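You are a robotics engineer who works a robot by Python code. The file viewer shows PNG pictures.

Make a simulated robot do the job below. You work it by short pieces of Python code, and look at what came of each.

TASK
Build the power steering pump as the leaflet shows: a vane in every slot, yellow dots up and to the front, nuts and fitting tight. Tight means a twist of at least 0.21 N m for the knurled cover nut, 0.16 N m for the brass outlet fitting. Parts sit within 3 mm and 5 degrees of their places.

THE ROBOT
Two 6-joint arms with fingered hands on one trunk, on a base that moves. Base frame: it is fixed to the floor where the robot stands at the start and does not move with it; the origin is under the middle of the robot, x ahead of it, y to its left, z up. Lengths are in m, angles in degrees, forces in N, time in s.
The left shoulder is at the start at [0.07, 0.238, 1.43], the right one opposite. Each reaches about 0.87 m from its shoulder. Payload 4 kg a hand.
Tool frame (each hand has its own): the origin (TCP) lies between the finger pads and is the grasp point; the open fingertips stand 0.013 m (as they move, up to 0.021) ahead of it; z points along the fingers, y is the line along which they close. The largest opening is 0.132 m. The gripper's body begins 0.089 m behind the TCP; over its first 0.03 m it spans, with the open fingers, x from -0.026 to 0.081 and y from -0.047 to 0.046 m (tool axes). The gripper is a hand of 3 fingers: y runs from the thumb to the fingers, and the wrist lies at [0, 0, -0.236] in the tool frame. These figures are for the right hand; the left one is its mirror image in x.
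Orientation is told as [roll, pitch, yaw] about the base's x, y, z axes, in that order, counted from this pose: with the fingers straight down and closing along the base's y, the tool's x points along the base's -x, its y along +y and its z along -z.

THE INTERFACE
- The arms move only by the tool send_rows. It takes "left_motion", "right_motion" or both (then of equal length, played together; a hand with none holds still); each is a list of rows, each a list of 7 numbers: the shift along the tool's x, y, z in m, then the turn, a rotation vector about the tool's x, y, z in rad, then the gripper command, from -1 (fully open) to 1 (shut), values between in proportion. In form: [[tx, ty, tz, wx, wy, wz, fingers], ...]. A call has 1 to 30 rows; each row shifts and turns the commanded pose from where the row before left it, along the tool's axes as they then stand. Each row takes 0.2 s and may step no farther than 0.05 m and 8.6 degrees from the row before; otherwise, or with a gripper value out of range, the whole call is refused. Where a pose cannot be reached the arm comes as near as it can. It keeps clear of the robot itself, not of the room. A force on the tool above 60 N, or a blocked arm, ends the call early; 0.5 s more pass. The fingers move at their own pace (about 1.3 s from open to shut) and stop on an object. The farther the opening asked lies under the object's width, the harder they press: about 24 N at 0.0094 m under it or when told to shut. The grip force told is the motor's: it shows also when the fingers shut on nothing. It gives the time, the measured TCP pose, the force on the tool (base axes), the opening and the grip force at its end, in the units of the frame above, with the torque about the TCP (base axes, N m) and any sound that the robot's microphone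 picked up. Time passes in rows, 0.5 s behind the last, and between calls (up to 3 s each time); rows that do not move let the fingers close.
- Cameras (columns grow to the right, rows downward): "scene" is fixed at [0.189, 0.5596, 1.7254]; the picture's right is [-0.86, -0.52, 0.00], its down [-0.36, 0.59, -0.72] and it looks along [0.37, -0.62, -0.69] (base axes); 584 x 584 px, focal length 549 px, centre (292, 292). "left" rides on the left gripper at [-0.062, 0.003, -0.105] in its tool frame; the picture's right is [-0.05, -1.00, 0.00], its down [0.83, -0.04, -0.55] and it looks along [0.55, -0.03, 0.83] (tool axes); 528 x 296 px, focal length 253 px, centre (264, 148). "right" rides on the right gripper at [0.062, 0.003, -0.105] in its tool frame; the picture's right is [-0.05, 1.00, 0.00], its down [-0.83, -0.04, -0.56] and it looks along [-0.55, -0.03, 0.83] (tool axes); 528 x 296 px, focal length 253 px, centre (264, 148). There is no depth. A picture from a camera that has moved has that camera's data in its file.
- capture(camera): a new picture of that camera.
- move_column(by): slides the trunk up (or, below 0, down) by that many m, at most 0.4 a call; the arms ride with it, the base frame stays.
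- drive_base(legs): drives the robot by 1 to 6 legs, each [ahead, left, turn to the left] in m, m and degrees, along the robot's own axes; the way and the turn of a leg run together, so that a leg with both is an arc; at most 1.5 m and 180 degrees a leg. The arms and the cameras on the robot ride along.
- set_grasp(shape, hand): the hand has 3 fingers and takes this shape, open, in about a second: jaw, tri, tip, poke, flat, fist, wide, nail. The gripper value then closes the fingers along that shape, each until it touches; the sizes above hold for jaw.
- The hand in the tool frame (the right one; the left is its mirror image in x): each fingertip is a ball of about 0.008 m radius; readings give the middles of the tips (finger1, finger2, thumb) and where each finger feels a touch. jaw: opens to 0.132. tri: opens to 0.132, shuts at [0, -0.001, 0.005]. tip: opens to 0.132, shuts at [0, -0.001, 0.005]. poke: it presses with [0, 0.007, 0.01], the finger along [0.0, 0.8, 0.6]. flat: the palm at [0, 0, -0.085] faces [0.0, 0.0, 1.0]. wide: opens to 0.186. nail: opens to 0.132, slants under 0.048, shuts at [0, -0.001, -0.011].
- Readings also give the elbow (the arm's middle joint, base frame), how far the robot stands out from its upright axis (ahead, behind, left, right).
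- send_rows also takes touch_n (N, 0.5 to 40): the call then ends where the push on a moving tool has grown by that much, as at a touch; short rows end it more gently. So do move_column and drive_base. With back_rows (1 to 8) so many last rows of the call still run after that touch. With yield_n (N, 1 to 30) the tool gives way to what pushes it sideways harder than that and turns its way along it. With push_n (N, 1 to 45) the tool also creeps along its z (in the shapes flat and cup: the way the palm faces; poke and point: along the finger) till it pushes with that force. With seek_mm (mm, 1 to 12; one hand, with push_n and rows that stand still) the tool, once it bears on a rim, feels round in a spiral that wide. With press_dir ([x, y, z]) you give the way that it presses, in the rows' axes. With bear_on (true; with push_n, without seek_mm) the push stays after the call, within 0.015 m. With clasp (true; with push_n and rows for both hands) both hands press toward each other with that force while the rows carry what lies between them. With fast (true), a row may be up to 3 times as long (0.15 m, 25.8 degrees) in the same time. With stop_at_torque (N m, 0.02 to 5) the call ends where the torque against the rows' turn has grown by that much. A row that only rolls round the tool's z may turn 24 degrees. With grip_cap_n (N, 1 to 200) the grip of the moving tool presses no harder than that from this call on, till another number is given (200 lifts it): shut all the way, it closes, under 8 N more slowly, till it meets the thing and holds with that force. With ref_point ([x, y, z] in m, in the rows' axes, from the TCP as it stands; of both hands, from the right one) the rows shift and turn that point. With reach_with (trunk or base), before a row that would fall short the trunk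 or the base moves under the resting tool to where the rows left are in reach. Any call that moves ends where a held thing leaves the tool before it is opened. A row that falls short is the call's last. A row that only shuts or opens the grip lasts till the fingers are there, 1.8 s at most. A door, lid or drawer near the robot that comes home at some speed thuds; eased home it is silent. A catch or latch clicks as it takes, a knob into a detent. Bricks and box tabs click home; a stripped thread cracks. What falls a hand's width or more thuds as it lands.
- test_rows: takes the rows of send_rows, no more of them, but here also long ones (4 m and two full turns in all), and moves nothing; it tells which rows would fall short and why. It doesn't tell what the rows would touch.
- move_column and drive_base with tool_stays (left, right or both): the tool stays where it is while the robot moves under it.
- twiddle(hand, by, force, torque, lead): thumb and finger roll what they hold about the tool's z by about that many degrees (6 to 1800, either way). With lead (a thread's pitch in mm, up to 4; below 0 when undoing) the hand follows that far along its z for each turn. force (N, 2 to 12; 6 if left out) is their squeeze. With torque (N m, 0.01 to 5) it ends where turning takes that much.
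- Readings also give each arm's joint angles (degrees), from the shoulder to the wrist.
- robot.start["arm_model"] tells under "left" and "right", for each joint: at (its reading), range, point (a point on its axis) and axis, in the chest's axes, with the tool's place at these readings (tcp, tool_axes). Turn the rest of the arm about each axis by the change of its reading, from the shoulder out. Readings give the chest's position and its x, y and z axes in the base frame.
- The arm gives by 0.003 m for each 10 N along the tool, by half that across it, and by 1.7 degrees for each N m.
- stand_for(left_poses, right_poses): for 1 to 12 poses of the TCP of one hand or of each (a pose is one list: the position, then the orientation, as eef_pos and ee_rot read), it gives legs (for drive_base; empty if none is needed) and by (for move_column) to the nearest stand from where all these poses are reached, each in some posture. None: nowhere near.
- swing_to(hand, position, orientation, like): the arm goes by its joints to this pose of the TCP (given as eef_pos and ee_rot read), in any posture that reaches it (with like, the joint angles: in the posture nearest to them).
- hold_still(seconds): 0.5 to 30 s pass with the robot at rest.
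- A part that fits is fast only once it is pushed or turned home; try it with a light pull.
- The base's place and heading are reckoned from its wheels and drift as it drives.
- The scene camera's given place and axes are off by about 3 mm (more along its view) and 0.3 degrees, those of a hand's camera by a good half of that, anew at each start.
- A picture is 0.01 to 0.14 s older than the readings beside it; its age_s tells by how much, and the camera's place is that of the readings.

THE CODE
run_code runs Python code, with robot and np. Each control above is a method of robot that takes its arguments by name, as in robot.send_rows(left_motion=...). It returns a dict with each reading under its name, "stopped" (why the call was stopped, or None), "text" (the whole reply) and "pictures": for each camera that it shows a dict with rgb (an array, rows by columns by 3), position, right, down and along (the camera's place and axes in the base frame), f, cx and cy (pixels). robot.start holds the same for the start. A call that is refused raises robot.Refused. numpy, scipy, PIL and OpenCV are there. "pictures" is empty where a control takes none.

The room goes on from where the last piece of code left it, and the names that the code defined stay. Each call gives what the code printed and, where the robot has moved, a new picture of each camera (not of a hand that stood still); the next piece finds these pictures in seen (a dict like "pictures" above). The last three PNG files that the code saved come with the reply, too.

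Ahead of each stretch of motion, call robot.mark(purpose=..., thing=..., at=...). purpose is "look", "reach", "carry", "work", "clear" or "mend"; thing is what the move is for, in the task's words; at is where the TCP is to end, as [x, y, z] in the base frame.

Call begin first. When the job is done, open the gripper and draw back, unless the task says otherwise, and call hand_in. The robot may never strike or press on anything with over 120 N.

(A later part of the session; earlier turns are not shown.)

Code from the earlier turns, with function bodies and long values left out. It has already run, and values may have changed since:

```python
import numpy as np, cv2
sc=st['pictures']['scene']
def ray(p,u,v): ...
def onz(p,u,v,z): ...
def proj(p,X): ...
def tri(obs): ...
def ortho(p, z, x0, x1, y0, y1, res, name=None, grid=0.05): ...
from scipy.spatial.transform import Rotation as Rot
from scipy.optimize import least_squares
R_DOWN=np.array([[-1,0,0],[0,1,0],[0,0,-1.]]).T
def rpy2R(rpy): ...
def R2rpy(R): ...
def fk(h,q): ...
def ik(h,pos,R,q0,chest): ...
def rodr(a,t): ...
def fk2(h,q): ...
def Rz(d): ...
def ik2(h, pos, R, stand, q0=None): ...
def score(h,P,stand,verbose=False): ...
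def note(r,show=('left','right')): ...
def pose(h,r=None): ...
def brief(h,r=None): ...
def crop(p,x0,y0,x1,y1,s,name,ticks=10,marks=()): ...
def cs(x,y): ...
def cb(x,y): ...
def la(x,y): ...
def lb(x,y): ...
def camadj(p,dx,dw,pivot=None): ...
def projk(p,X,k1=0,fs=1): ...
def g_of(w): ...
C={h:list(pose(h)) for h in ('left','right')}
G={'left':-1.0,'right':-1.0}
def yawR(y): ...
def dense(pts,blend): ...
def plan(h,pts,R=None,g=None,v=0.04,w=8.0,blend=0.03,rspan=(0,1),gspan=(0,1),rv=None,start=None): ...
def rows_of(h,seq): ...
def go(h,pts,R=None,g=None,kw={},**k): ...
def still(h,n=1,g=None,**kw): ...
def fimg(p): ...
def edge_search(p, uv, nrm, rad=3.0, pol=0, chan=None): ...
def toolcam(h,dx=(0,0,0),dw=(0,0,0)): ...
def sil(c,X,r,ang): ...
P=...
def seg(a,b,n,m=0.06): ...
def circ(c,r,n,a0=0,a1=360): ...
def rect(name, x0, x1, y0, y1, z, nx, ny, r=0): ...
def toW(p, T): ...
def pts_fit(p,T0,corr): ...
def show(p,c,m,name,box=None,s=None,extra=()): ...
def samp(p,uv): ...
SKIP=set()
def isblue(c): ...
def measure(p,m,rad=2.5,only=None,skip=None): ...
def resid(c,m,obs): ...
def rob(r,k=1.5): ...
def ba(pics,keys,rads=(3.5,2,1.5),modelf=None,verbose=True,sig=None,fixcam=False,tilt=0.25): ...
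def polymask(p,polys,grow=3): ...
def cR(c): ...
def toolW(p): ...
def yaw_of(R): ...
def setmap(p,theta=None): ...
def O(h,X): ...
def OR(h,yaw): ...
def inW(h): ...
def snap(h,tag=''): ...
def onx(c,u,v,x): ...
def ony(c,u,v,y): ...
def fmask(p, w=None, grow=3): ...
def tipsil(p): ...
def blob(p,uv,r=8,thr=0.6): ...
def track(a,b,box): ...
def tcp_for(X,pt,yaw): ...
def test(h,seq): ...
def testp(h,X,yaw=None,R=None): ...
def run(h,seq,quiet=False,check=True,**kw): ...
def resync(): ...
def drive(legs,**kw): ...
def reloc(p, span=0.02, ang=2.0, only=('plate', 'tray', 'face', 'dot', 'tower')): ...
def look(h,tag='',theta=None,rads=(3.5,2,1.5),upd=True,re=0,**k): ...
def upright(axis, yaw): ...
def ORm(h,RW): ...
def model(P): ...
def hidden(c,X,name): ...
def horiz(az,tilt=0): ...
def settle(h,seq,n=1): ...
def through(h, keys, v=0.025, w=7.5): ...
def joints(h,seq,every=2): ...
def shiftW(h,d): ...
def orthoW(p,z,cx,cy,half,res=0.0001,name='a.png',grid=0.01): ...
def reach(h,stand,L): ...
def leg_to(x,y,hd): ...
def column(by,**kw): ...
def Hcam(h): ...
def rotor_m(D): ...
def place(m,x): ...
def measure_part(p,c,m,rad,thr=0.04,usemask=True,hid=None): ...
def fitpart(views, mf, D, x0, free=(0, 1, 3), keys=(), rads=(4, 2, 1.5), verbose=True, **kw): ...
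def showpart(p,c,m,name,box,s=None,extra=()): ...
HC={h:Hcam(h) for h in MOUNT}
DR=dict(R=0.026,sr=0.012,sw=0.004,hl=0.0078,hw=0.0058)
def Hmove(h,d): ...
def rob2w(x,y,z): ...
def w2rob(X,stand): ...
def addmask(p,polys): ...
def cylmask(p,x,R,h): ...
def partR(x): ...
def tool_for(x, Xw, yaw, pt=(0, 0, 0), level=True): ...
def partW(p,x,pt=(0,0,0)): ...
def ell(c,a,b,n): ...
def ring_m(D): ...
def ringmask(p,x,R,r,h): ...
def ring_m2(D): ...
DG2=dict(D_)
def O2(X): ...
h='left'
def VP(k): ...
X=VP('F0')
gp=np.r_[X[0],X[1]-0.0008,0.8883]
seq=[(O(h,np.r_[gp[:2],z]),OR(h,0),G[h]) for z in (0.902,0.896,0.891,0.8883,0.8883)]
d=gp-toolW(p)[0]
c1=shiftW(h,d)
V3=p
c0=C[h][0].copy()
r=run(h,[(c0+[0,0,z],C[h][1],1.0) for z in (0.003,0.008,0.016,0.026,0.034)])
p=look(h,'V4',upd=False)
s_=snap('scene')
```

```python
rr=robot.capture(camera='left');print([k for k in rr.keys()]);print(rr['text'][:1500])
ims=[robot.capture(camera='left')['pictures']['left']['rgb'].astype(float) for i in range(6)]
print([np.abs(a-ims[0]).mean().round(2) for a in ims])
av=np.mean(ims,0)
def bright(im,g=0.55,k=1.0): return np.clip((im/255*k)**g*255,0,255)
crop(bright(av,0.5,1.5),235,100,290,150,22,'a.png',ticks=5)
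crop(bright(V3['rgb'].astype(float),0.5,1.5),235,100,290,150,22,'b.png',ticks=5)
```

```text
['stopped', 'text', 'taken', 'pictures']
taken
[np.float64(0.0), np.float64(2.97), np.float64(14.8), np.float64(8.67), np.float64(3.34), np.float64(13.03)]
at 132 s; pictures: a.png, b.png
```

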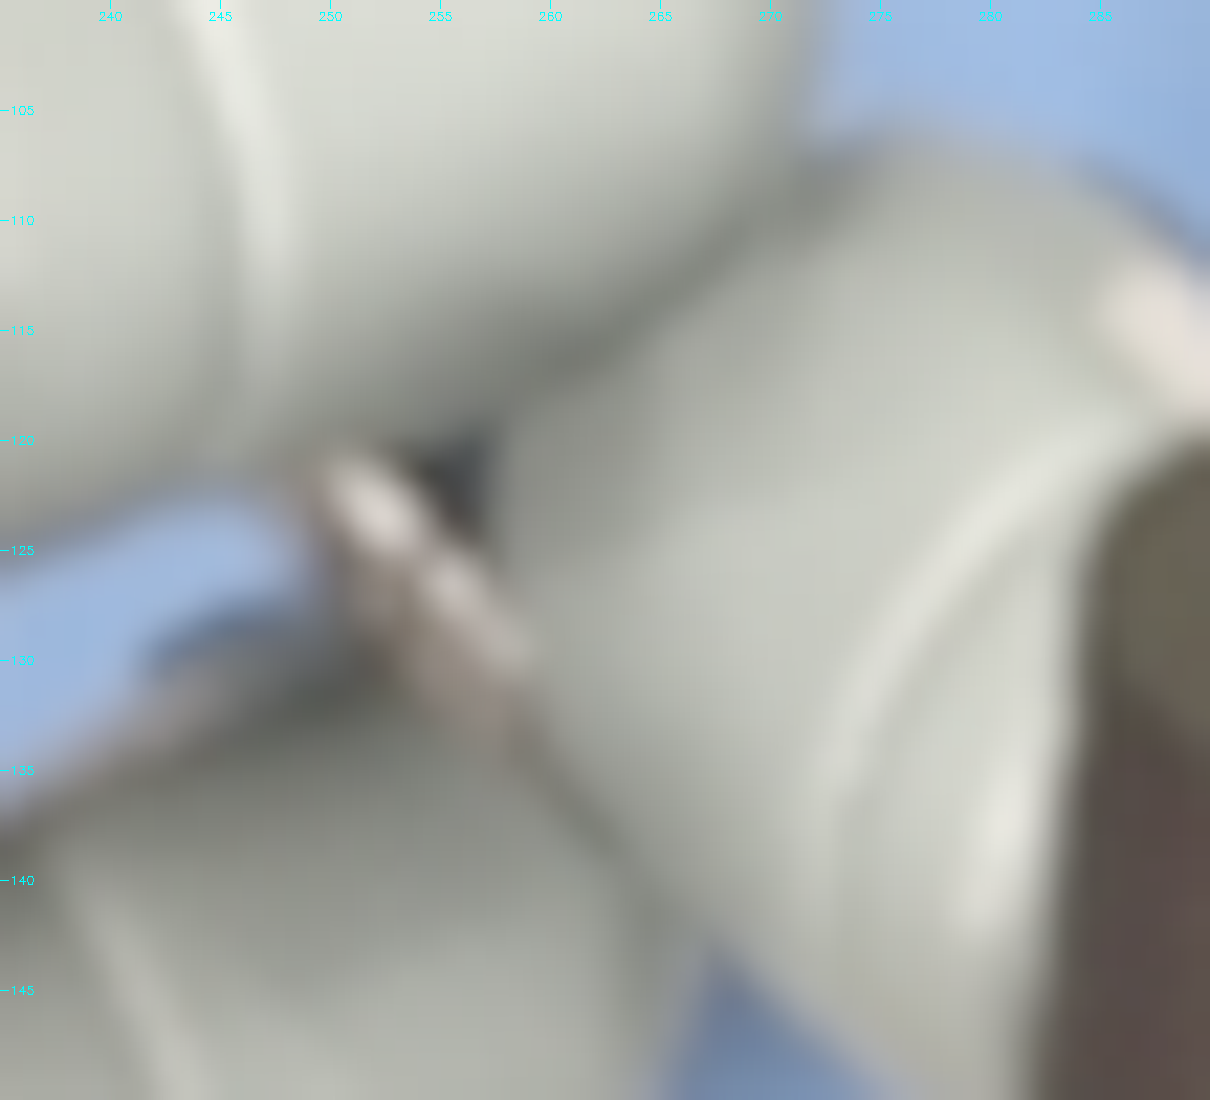

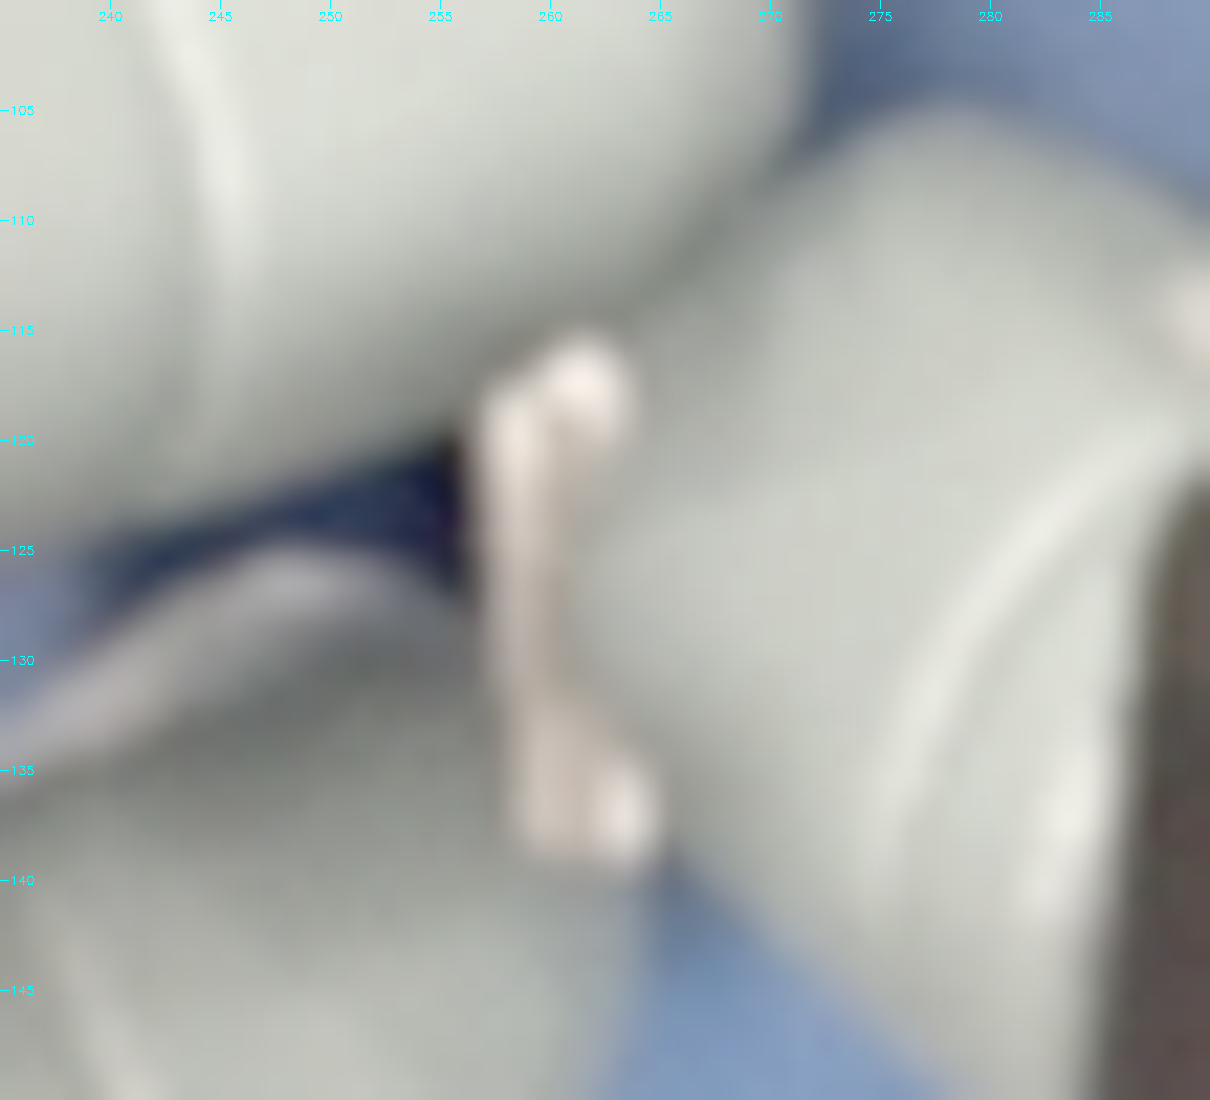

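```python
c=HC['left']
for uv in [(249,120.5),(251.5,124),(257,131.5),(261,137)]: print(uv,(onz(c,*uv,-0.002)*1000).round(1))
for uv in [(260.2,115),(261.3,139)]: print('V3',uv,(onz(c,*uv,-0.002)*1000).round(1))
def avg(cam,n=8,tag=''):
    p=snap(cam,tag);ims=[p['rgb'].astype(float)]+[robot.capture(camera=cam)['pictures'][cam]['rgb'].astype(float) for i in range(n-1)]
    mu=np.mean([a.mean((0,1)) for a in ims],0)
    p['rgb']=np.clip(np.mean([a*mu/a.mean((0,1)) for a in ims],0),0,255);return p
SREF=avg('scene',10,'pump empty')
crop(SREF,270,270,340,350,14,'a.png')
```

```text
(249, 120.5) [ 2.9  7.1 -2. ]
(251.5, 124) [ 1.1  5.9 -2. ]
(257, 131.5) [-2.9  3.1 -2. ]
(261, 137) [-6.  1. -2.]
V3 (260.2, 115) [ 6.1  1.9 -2. ]
V3 (261.3, 139) [-7.1  0.8 -2. ]
at 132 s; pictures: a.png
```

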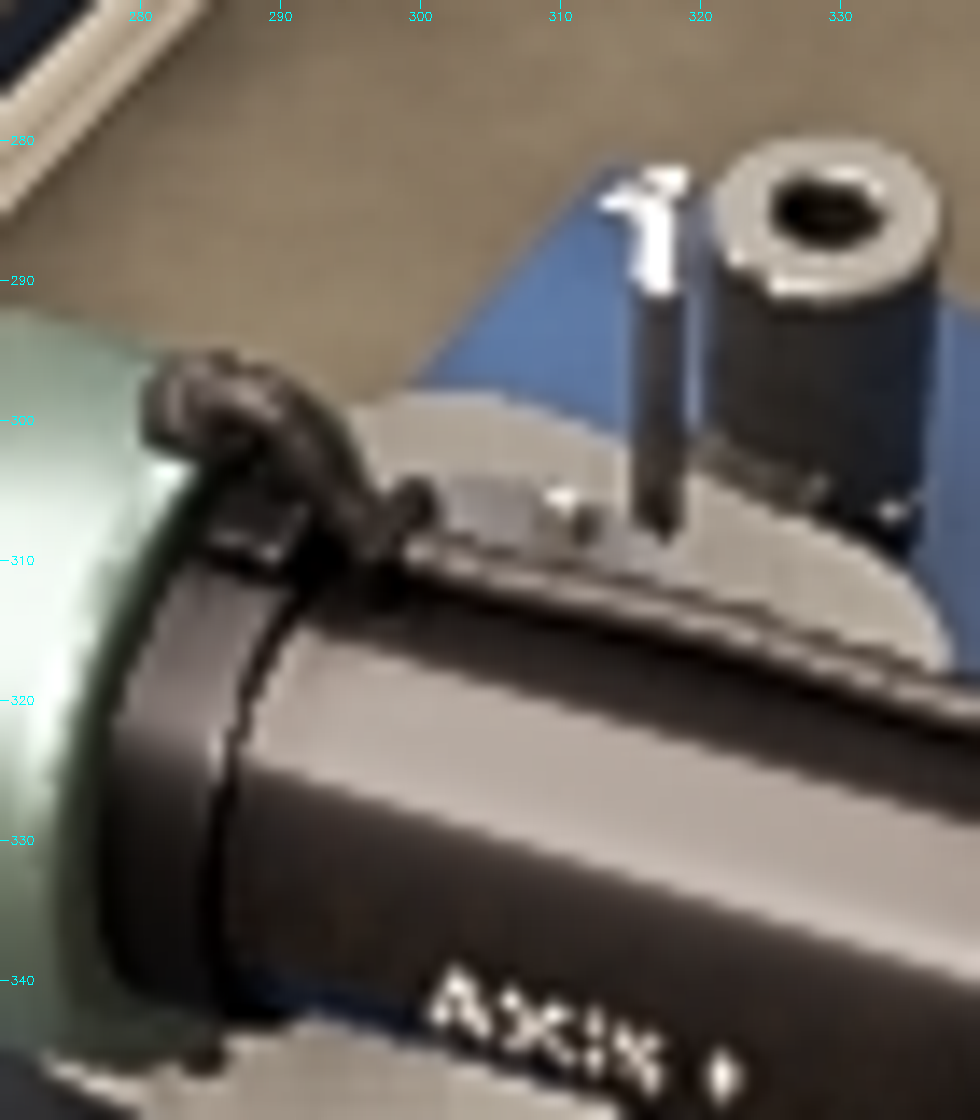

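```python
RC=np.array([-0.0003,0.0012,0.928])
def slotc(a):
    rout=1/np.hypot(np.cos(np.radians(a))/0.030,np.sin(np.radians(a))/0.027)
    return RC+Rz(a)@[(0.0125+rout)/2,0,0]
vH=np.array([-0.002,0.0037,0]);va=35.0
a=-54;yaw=a-va
T=slotc(a)-Rz(yaw)@vH;T[2]=0.966
print(T,yaw)
robot.mark(purpose='carry',thing='vane',at=[float(v) for v in O(h,T-[0,0,0.022])])
keys=[(O(h,[-0.035,0.17,0.985]),OR(h,yaw*0.3)),(O(h,[-0.025,0.07,1.012]),OR(h,yaw*0.75)),(O(h,T+[-0.002,0.01,0.028]),OR(h,yaw)),(O(h,T),OR(h,yaw))]
seq=settle(h,through(h,keys,v=0.022,w=7),1);print(len(seq))
r=run(h,seq)
print(r['left_fingertips'],r.get('left_touch'))
p=look(h,'V5',upd=True);V5=p
show(p,p['W'],model(P),'a.png',(130,0,400,230))
S5=avg('scene',10);crop(S5,280,275,335,330,20,'b.png',ticks=5)
```

```text
[ 0.0079 -0.0172  0.966 ] -89.0
18
t 136.2 left [ 0.5863 -0.1358  0.97  ] [0.1, 0.0, -91.3] F [-0.5, 1.0, 0.3] T [0.0, 0.01, 0.0] w 0.0 g 3.0 stop: None
   meas-cmd mm [-1.3 -1.3  2.5] deg [-0.   -0.1   0.04] q [4.9, -4.0, 0.0, 97.5, -4.1, -102.3, -0.8]
[[-0.0122, 0.0051, 0.0048], [0.0126, 0.0063, 0.0053], [0.0003, -0.0047, 0.0035]] [None, [0.0071, 0.0022, 0.0045], [0.0025, 0.0001, 0.0048]]
V5 n 145 med px 0.11 pos [  11.93  -78.55 1074.04] d [ 0.2 -2.2  2.2] rot [ 0.2   0.09 -0.15] sd [0.07 0.05 0.09]
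tool in W [  8.14 -19.04 968.44] [  0.02   0.2  -89.11] map -2.23 [ 580.18 -115.14   -0.92]
at 136 s; pictures: scene, left, a.png, b.png
```

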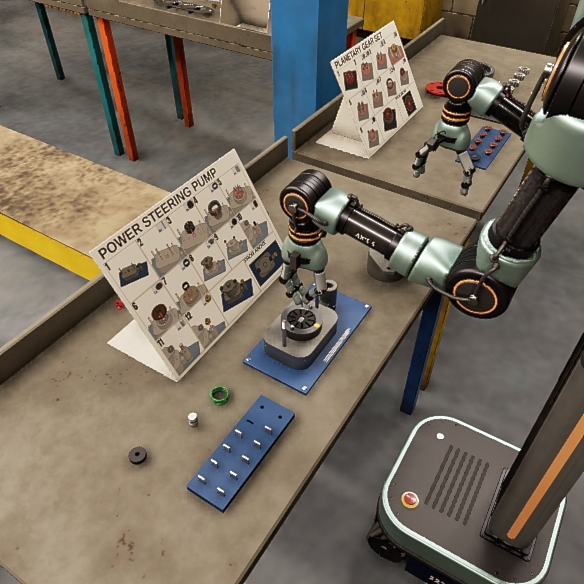

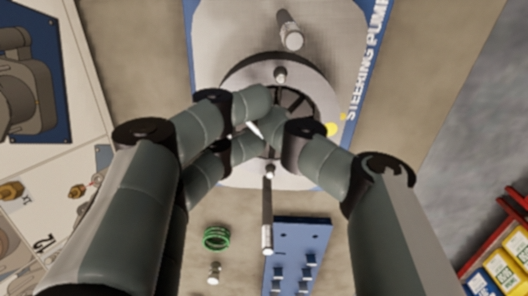

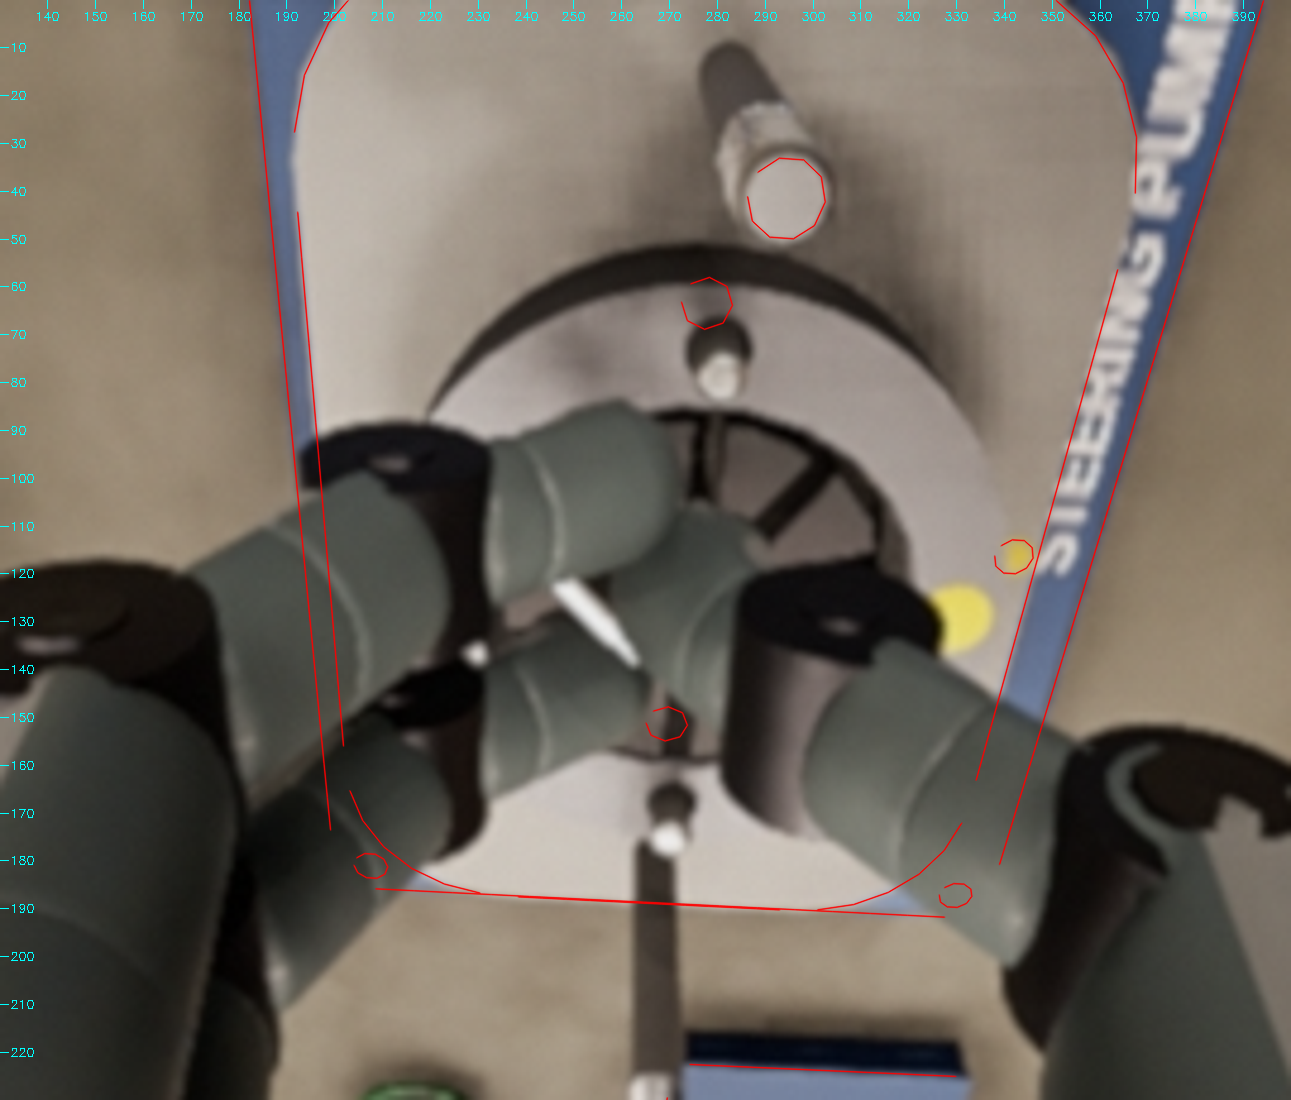

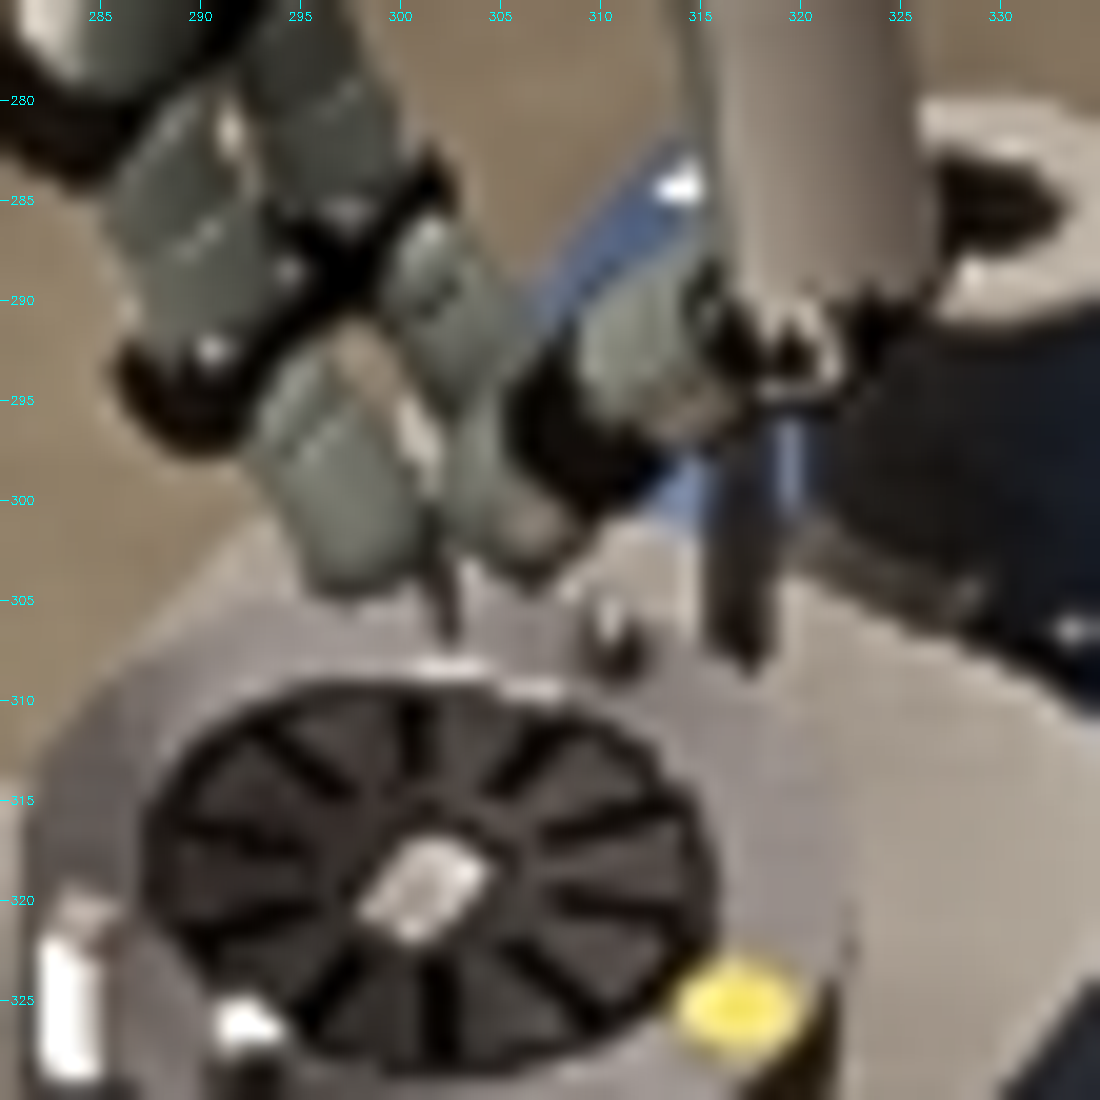

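```python
V5a=avg('left',8);V5a['W']=V5['W']
crop(V5a,235,105,280,150,22,'a.png',ticks=5)
np.set_printoptions(linewidth=200)
print(S5['rgb'][293:311,298:307].mean(-1).round().astype(int))
xs=fitpart([(S5,sc['W'])],rotor_m,dict(DR),[0,0.0012,0.928,90],free=(0,1,3),rads=(2,1.5,1.2))
xl=fitpart([(V5,V5['W'])],ring_m2,dict(DG2),[0,0.0012,0.928,-90],free=(0,1),rads=(2,1.5,1.2))
xl=fitpart([(V5,V5['W'])],rotor_m,dict(DR),[0,0.0012,0.928,90],free=(0,1),rads=(2,1.5,1.2))
showpart(S5,sc['W'],place(rotor_m(DR),xs),'b.png',(280,295,325,335))
```

```text
[[128 125  71  68  82  78  88  99  53]
 [124 122 108  51  58  72  95  51  13]
 [101 120 174  82  45  87 111  34   5]
 [ 94 104 183 154  81 115 125  37   6]
 [105  92 162 181 107 116 130  45   4]
 [109  96  87 143 101 113 120  81  31]
 [109 104  87 125  99 112 112 110  89]
 [112 100  81  56  84  97  92 107 118]
 [111  98  76  36  63  82  80 107 127]
 [ 97  81  58  36  85  83  63  75  90]
 [ 75  56  47  35  69 175  92  50  36]
 [ 62  80 123  62  57 164 154 117  66]
 [158 158 162 107  60 152 143 136 130]
 [152 149 153 118  61 131 137 132 124]
 [152 150 152 154 123 152 142 134 127]
 [160 155 173 211 210 210 170 142 132]
 [ 53  51  56  72  76  74  98 168 183]
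 [ 61  38   4  24  64  58  58  74  69]]
part [  0.39  -0.09 928.  ] [89.85  0.    0.  ] n 140 med px 0.11 sd [0.08 0.08 0.19] {}
part [ -0.46   0.77 928.  ] [-90.   0.   0.] n 23 med px 0.18 sd [0.07 0.04] {}
part [ -0.64   1.42 928.  ] [90.  0.  0.] n 15 med px 0.12 sd [0.06 0.08] {}
at 136 s; pictures: a.png, b.png
```

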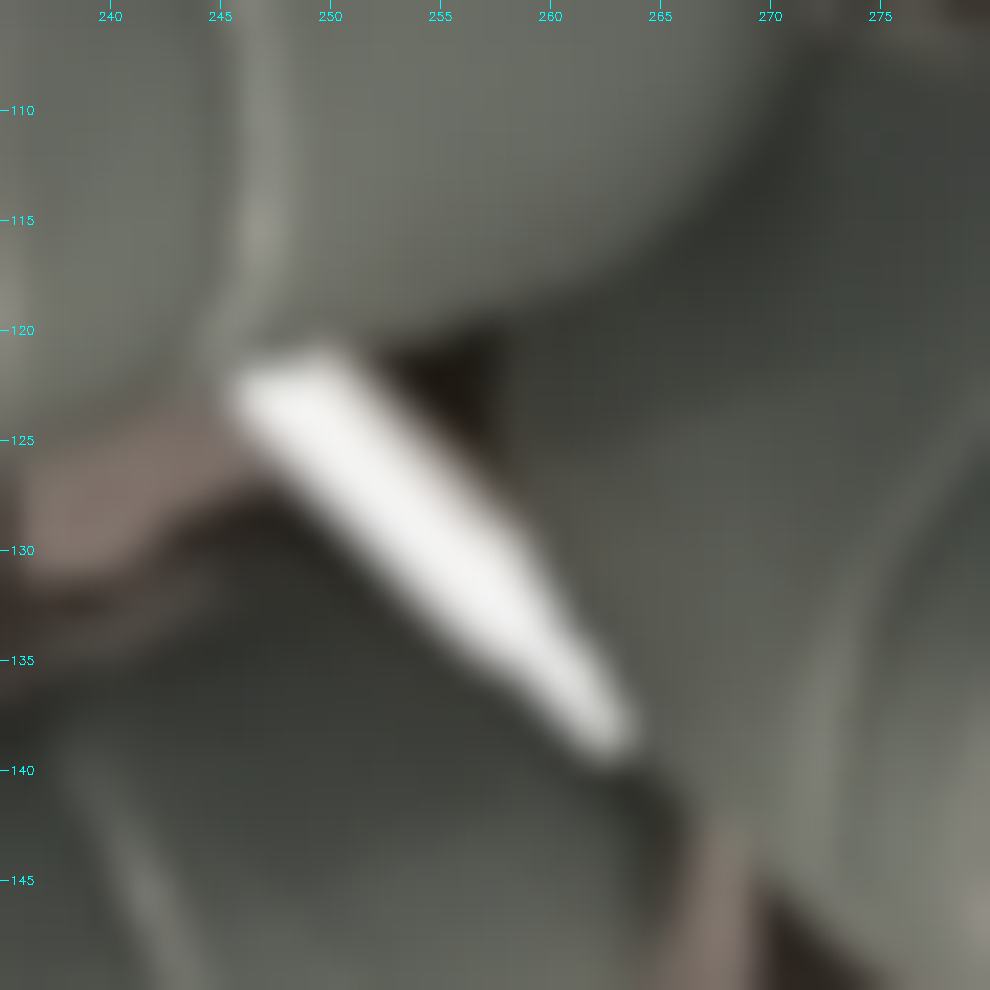

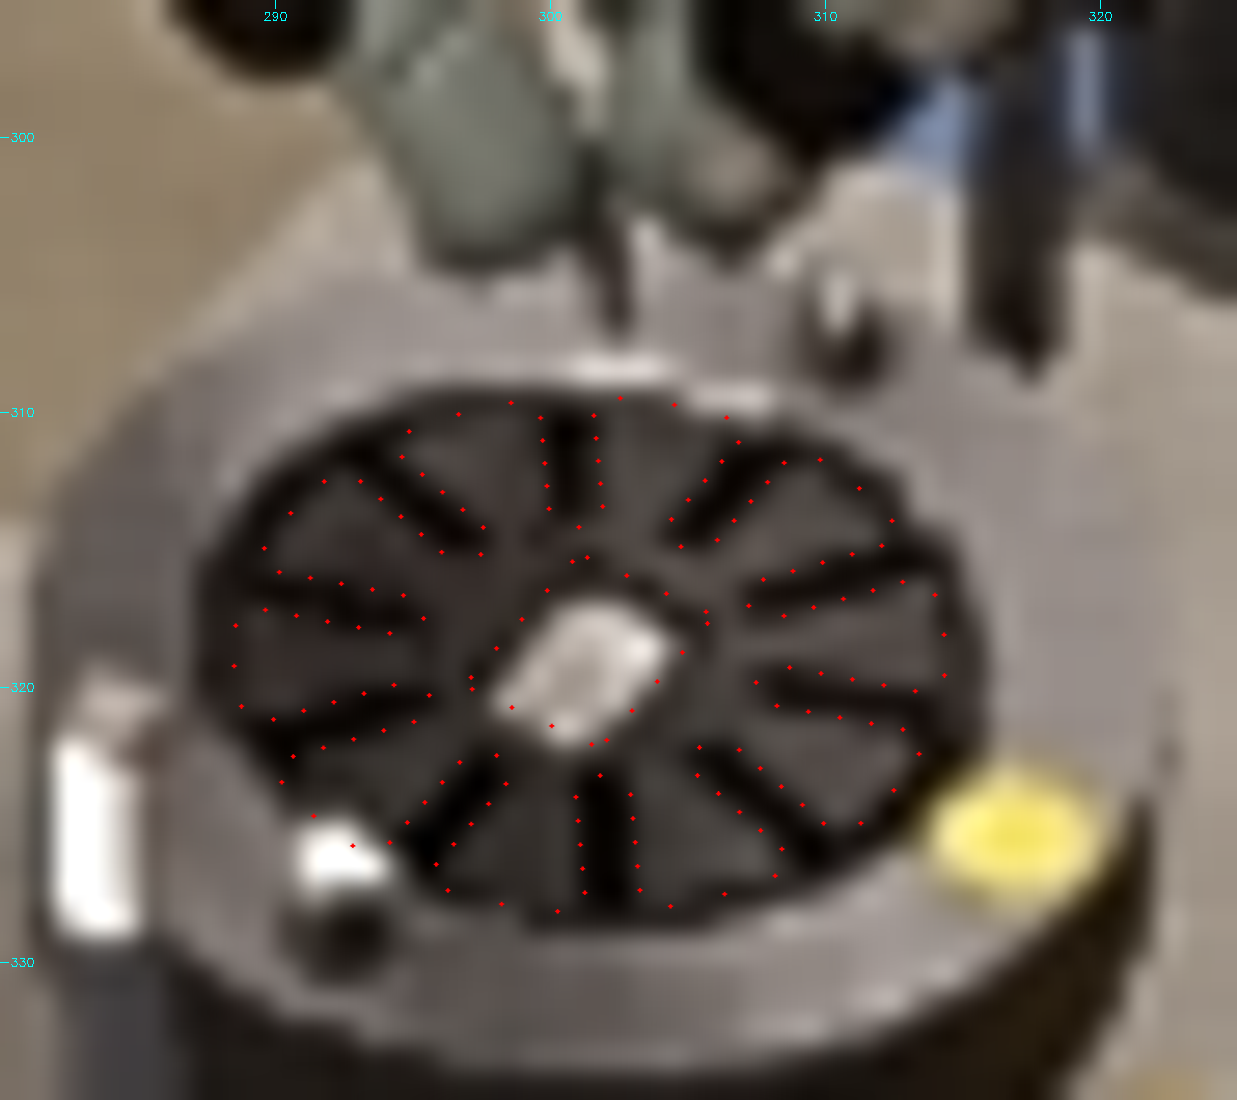

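```python
RC=np.array([-0.00045,0.0011,0.928])
SCW=camadj(sc['W'],RC-xs[:3],np.zeros(3))
VL,VT=0.012,0.003
def vpts(x,H,L):  # x: top centre, yaw, tilt about long axis, tilt about normal ; L: local points
    R=Rz(x[3])@Rot.from_euler('xy',[x[4],x[5]],degrees=True).as_matrix();return x[:3]+np.array(L,float)@R.T
def vbox(x,H=0.02):
    l,t=VL/2,VT/2;a=[(-l,-t),(l,-t),(l,t),(-l,t),(-l,-t)]
    return [vpts(x,H,[(u,v,0) for u,v in a]),vpts(x,H,[(u,v,-H) for u,v in a])]+[vpts(x,H,[(u,v,0),(u,v,-H)]) for u,v in a[:4]]
def linedist(uvA,uvB,q):
    d=(uvB-uvA)/np.linalg.norm(uvB-uvA);return (np.array(q)-uvA)@np.array([-d[1],d[0]])
# top face edges in the hand camera
nr=np.array([[0.74,-0.67]])
eR=np.array([edge_search(V5a,np.array([q]),nr,1.5,-1)[0][0] for q in [(252.5,122.7),(254,124.3),(255.5,125.9),(257,127.5)]])
eL=np.array([edge_search(V5a,np.array([q]),-nr,1.5,-1)[0][0] for q in [(247,125.8),(249,127.9),(251,130),(253,132.2),(255,134.2)]])
eE=edge_search(V5a,np.array([[263.4,139.3]]),np.array([[0.66,0.75]]),1.5,-1)[0][0]
print(eR.round(2),eL.round(2),eE)
g=S5['rgb'].mean(-1)
def cen(v,u0,u1,bg):
    w=np.clip(bg-g[v,u0:u1],0,None);return (np.arange(u0,u1)+.5)@w/w.sum()
sE=[(cen(306,300,305,150),306.5),(cen(305,300,305,155),305.5),(cen(304,301,304,150),304.5),(301.6,300.5),(301.65,301.5)];print(sE)
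def f(z):
    x=np.r_[z[:3]*1e-3,z[3:6]];H=z[6]*1e-3;l,t=VL/2,VT/2;c=V5['W'];r=[]
    for sg,E in((-1,eR),(1,eL)):
        A,B=proj(c,vpts(x,H,[(-l,sg*t*z[7],0),(l,sg*t*z[7],0)]));r+=[linedist(A,B,q)/0.25 for q in E]
    A,B=proj(c,vpts(x,H,[(-l,-t,0),(-l,t,0)]));r.append(linedist(A,B,eE)/0.6)
    A,B=proj(SCW,vpts(x,H,[(-l,0,0),(-l,0,-H)]));r+=[linedist(A,B,q)/s for q,s in zip(sE,(.15,.15,.25,.3,.3))]
    r+=[(B[1]-307.25)/0.3,(A[1]-299.8)/0.4,(proj(SCW,vpts(x,H,[(l,0,0)]))[0][1]-294.8)/0.5]
    r+=[(z[6]-20)/1.0,(z[2]-966.4)/1.5,z[5]/8,(z[7]-1)/0.2]
    return np.array(r)
s=least_squares(f,[11,-17,966,-50,0,0,20,1]);print(s.x.round(2),np.sqrt(np.diag(np.linalg.inv(s.jac.T@s.jac))).round(2),s.fun.round(1))
xv=np.r_[s.x[:3]*1e-3,s.x[3:6]];Hv=s.x[6]*1e-3
print('bottom',vpts(xv,Hv,[(0,0,-Hv)])*1000,'slot',slotc(-54)*1000)
crop(V5a,235,105,280,150,22,'a.png',ticks=5,marks=[proj(V5['W'],e) for e in vbox(xv,Hv)])
crop(S5,290,288,315,320,32,'b.png',ticks=5,marks=[proj(SCW,e) for e in vbox(xv,Hv)])
```

```text
[[252.27 122.91]
 [253.84 124.45]
 [255.44 125.95]
 [256.77 127.71]] [[247.4  125.44]
 [249.24 127.68]
 [251.33 129.7 ]
 [253.44 131.8 ]
 [255.5  133.75]] [263.1264 138.9891]
[(np.float64(302.57836303978905), 306.5), (np.float64(302.3683990285066), 305.5), (np.float64(302.0131313015796), 304.5), (301.6, 300.5), (301.65, 301.5)]
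[ 11.79 -16.32 966.01 -46.96  -6.09   0.31  20.84   0.98] [0.27 0.33 0.46 1.88 1.35 3.78 0.88 0.03] [-0.2  0.1  0.6 -0.4  0.3 -0.6 -0.2  0.1  0.6 -0.1 -0.5 -0.   0.8  0.2  0.5 -0.7 -0.1  1.7  0.8 -0.3  0.  -0.1]
bottom [[ 10.0988 -17.7436 945.2877]] slot [ 11.4328 -15.2552 928.    ]
at 136 s; pictures: a.png, b.png
```

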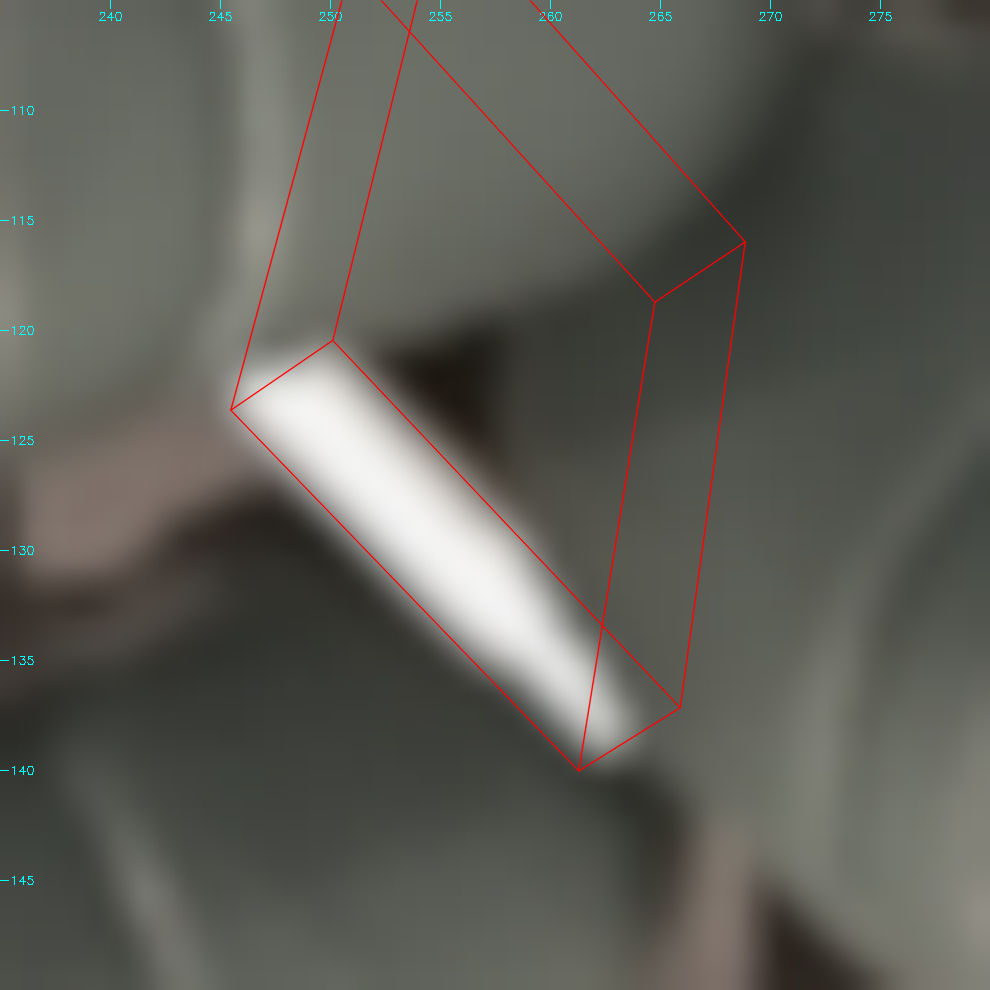

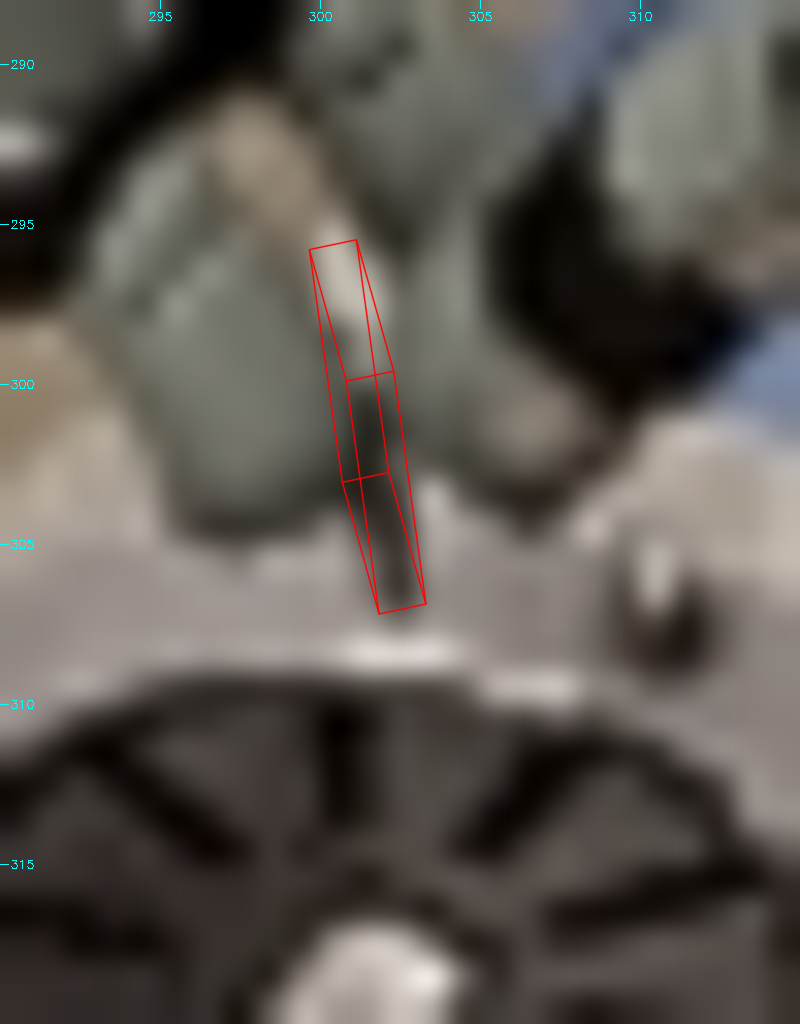

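```python
def vR(x): return Rz(x[3])@Rot.from_euler('xy',[x[4],x[5]],degrees=True).as_matrix()
def toH(p,x):
    tp,tR=toolW(p);RH=tR@R_DOWN;return RH.T@(x[:3]-tp),RH.T@vR(x)
def fromH(p,vh):
    tp,tR=toolW(p);RH=tR@R_DOWN;R=RH@vh[1];yaw=np.degrees(np.arctan2(R[1,0],R[0,0]));e=Rot.from_matrix(Rz(-yaw)@R).as_euler('xyz',degrees=True)
    return np.r_[tp+RH@vh[0],yaw,e[0],e[1]]
def vtool(vh,Xb,a,H):
    # tool pose that puts the vane upright with its bottom centre at Xb and its long side along a
    RH=Rz(a)@vh[1].T;return np.array(Xb)+[0,0,H]-RH@vh[0],RH@R_DOWN
vh=toH(V5,xv);print(vh[0]*1000,Rot.from_matrix(vh[1]).as_euler('xyz',degrees=True))
Hv=0.0205
tp,RW=vtool(vh,slotc(-54)+[0,0,0.0045],-54,Hv);print(tp*1000,R2rpy(RW))
seq=settle(h,plan(h,[O(h,tp)],ORm(h,RW),v=0.005,w=3),1)
r=run(h,seq)
print(r['left_fingertips'],r.get('left_touch'))
p=look(h,'V6',upd=True);V6=p;x6=fromH(p,vh);print(x6[:3]*1000,x6[3:],'bottom',vpts(x6,Hv,[(0,0,-Hv)])*1000,'slot',slotc(-54)*1000)
S6=avg('scene',8)
crop(V6,235,105,280,150,22,'a.png',ticks=5,marks=[proj(V6['W'],e) for e in vbox(x6,Hv)])
crop(S6,290,292,315,322,32,'b.png',ticks=5,marks=[proj(SCW,e) for e in vbox(x6,Hv)])
crop(S6,290,292,315,322,32,'c.png',ticks=5)
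```

```text
[-2.6532  3.6978 -2.4422] [-6.2375  0.1759 42.146 ]
[  7.2749 -17.6314 954.9348] [  4.7502   4.051  -95.9875]
t 137.7 left [ 0.5866 -0.133   0.9552] [4.7, 4.1, -98.4] F [1.1, 0.3, -0.7] T [-0.03, -0.05, 0.0] w 0.0 g 3.1 stop: None
   meas-cmd mm [-0.2  0.   1.2] deg [ 0.06  0.04 -0.18] q [0.9, -6.2, 0.0, 99.1, -9.5, -94.6, -8.9]
[[-0.0122, 0.0051, 0.0048], [0.0126, 0.0063, 0.0053], [0.0003, -0.0047, 0.0035]] [None, [0.0071, 0.0017, 0.0045], [0.0031, 0.0002, 0.0057]]
V6 n 110 med px 0.14 pos [  -4.75  -82.03 1055.29] d [ 0.9  1.2 -0.8] rot [-0.01  0.02  0.02] sd [0.07 0.06 0.09]
tool in W [  8.09 -16.44 954.1 ] [  4.68   4.09 -96.15] map -2.07 [ 579.27 -116.32   -0.08]
[ 12.2549 -14.0743 952.1616] [-54.1577  -0.025    0.0743] bottom [[ 12.2321 -14.058  931.6617]] slot [ 11.4328 -15.2552 928.    ]
at 138 s; pictures: scene, left, a.png, b.png, c.png
```

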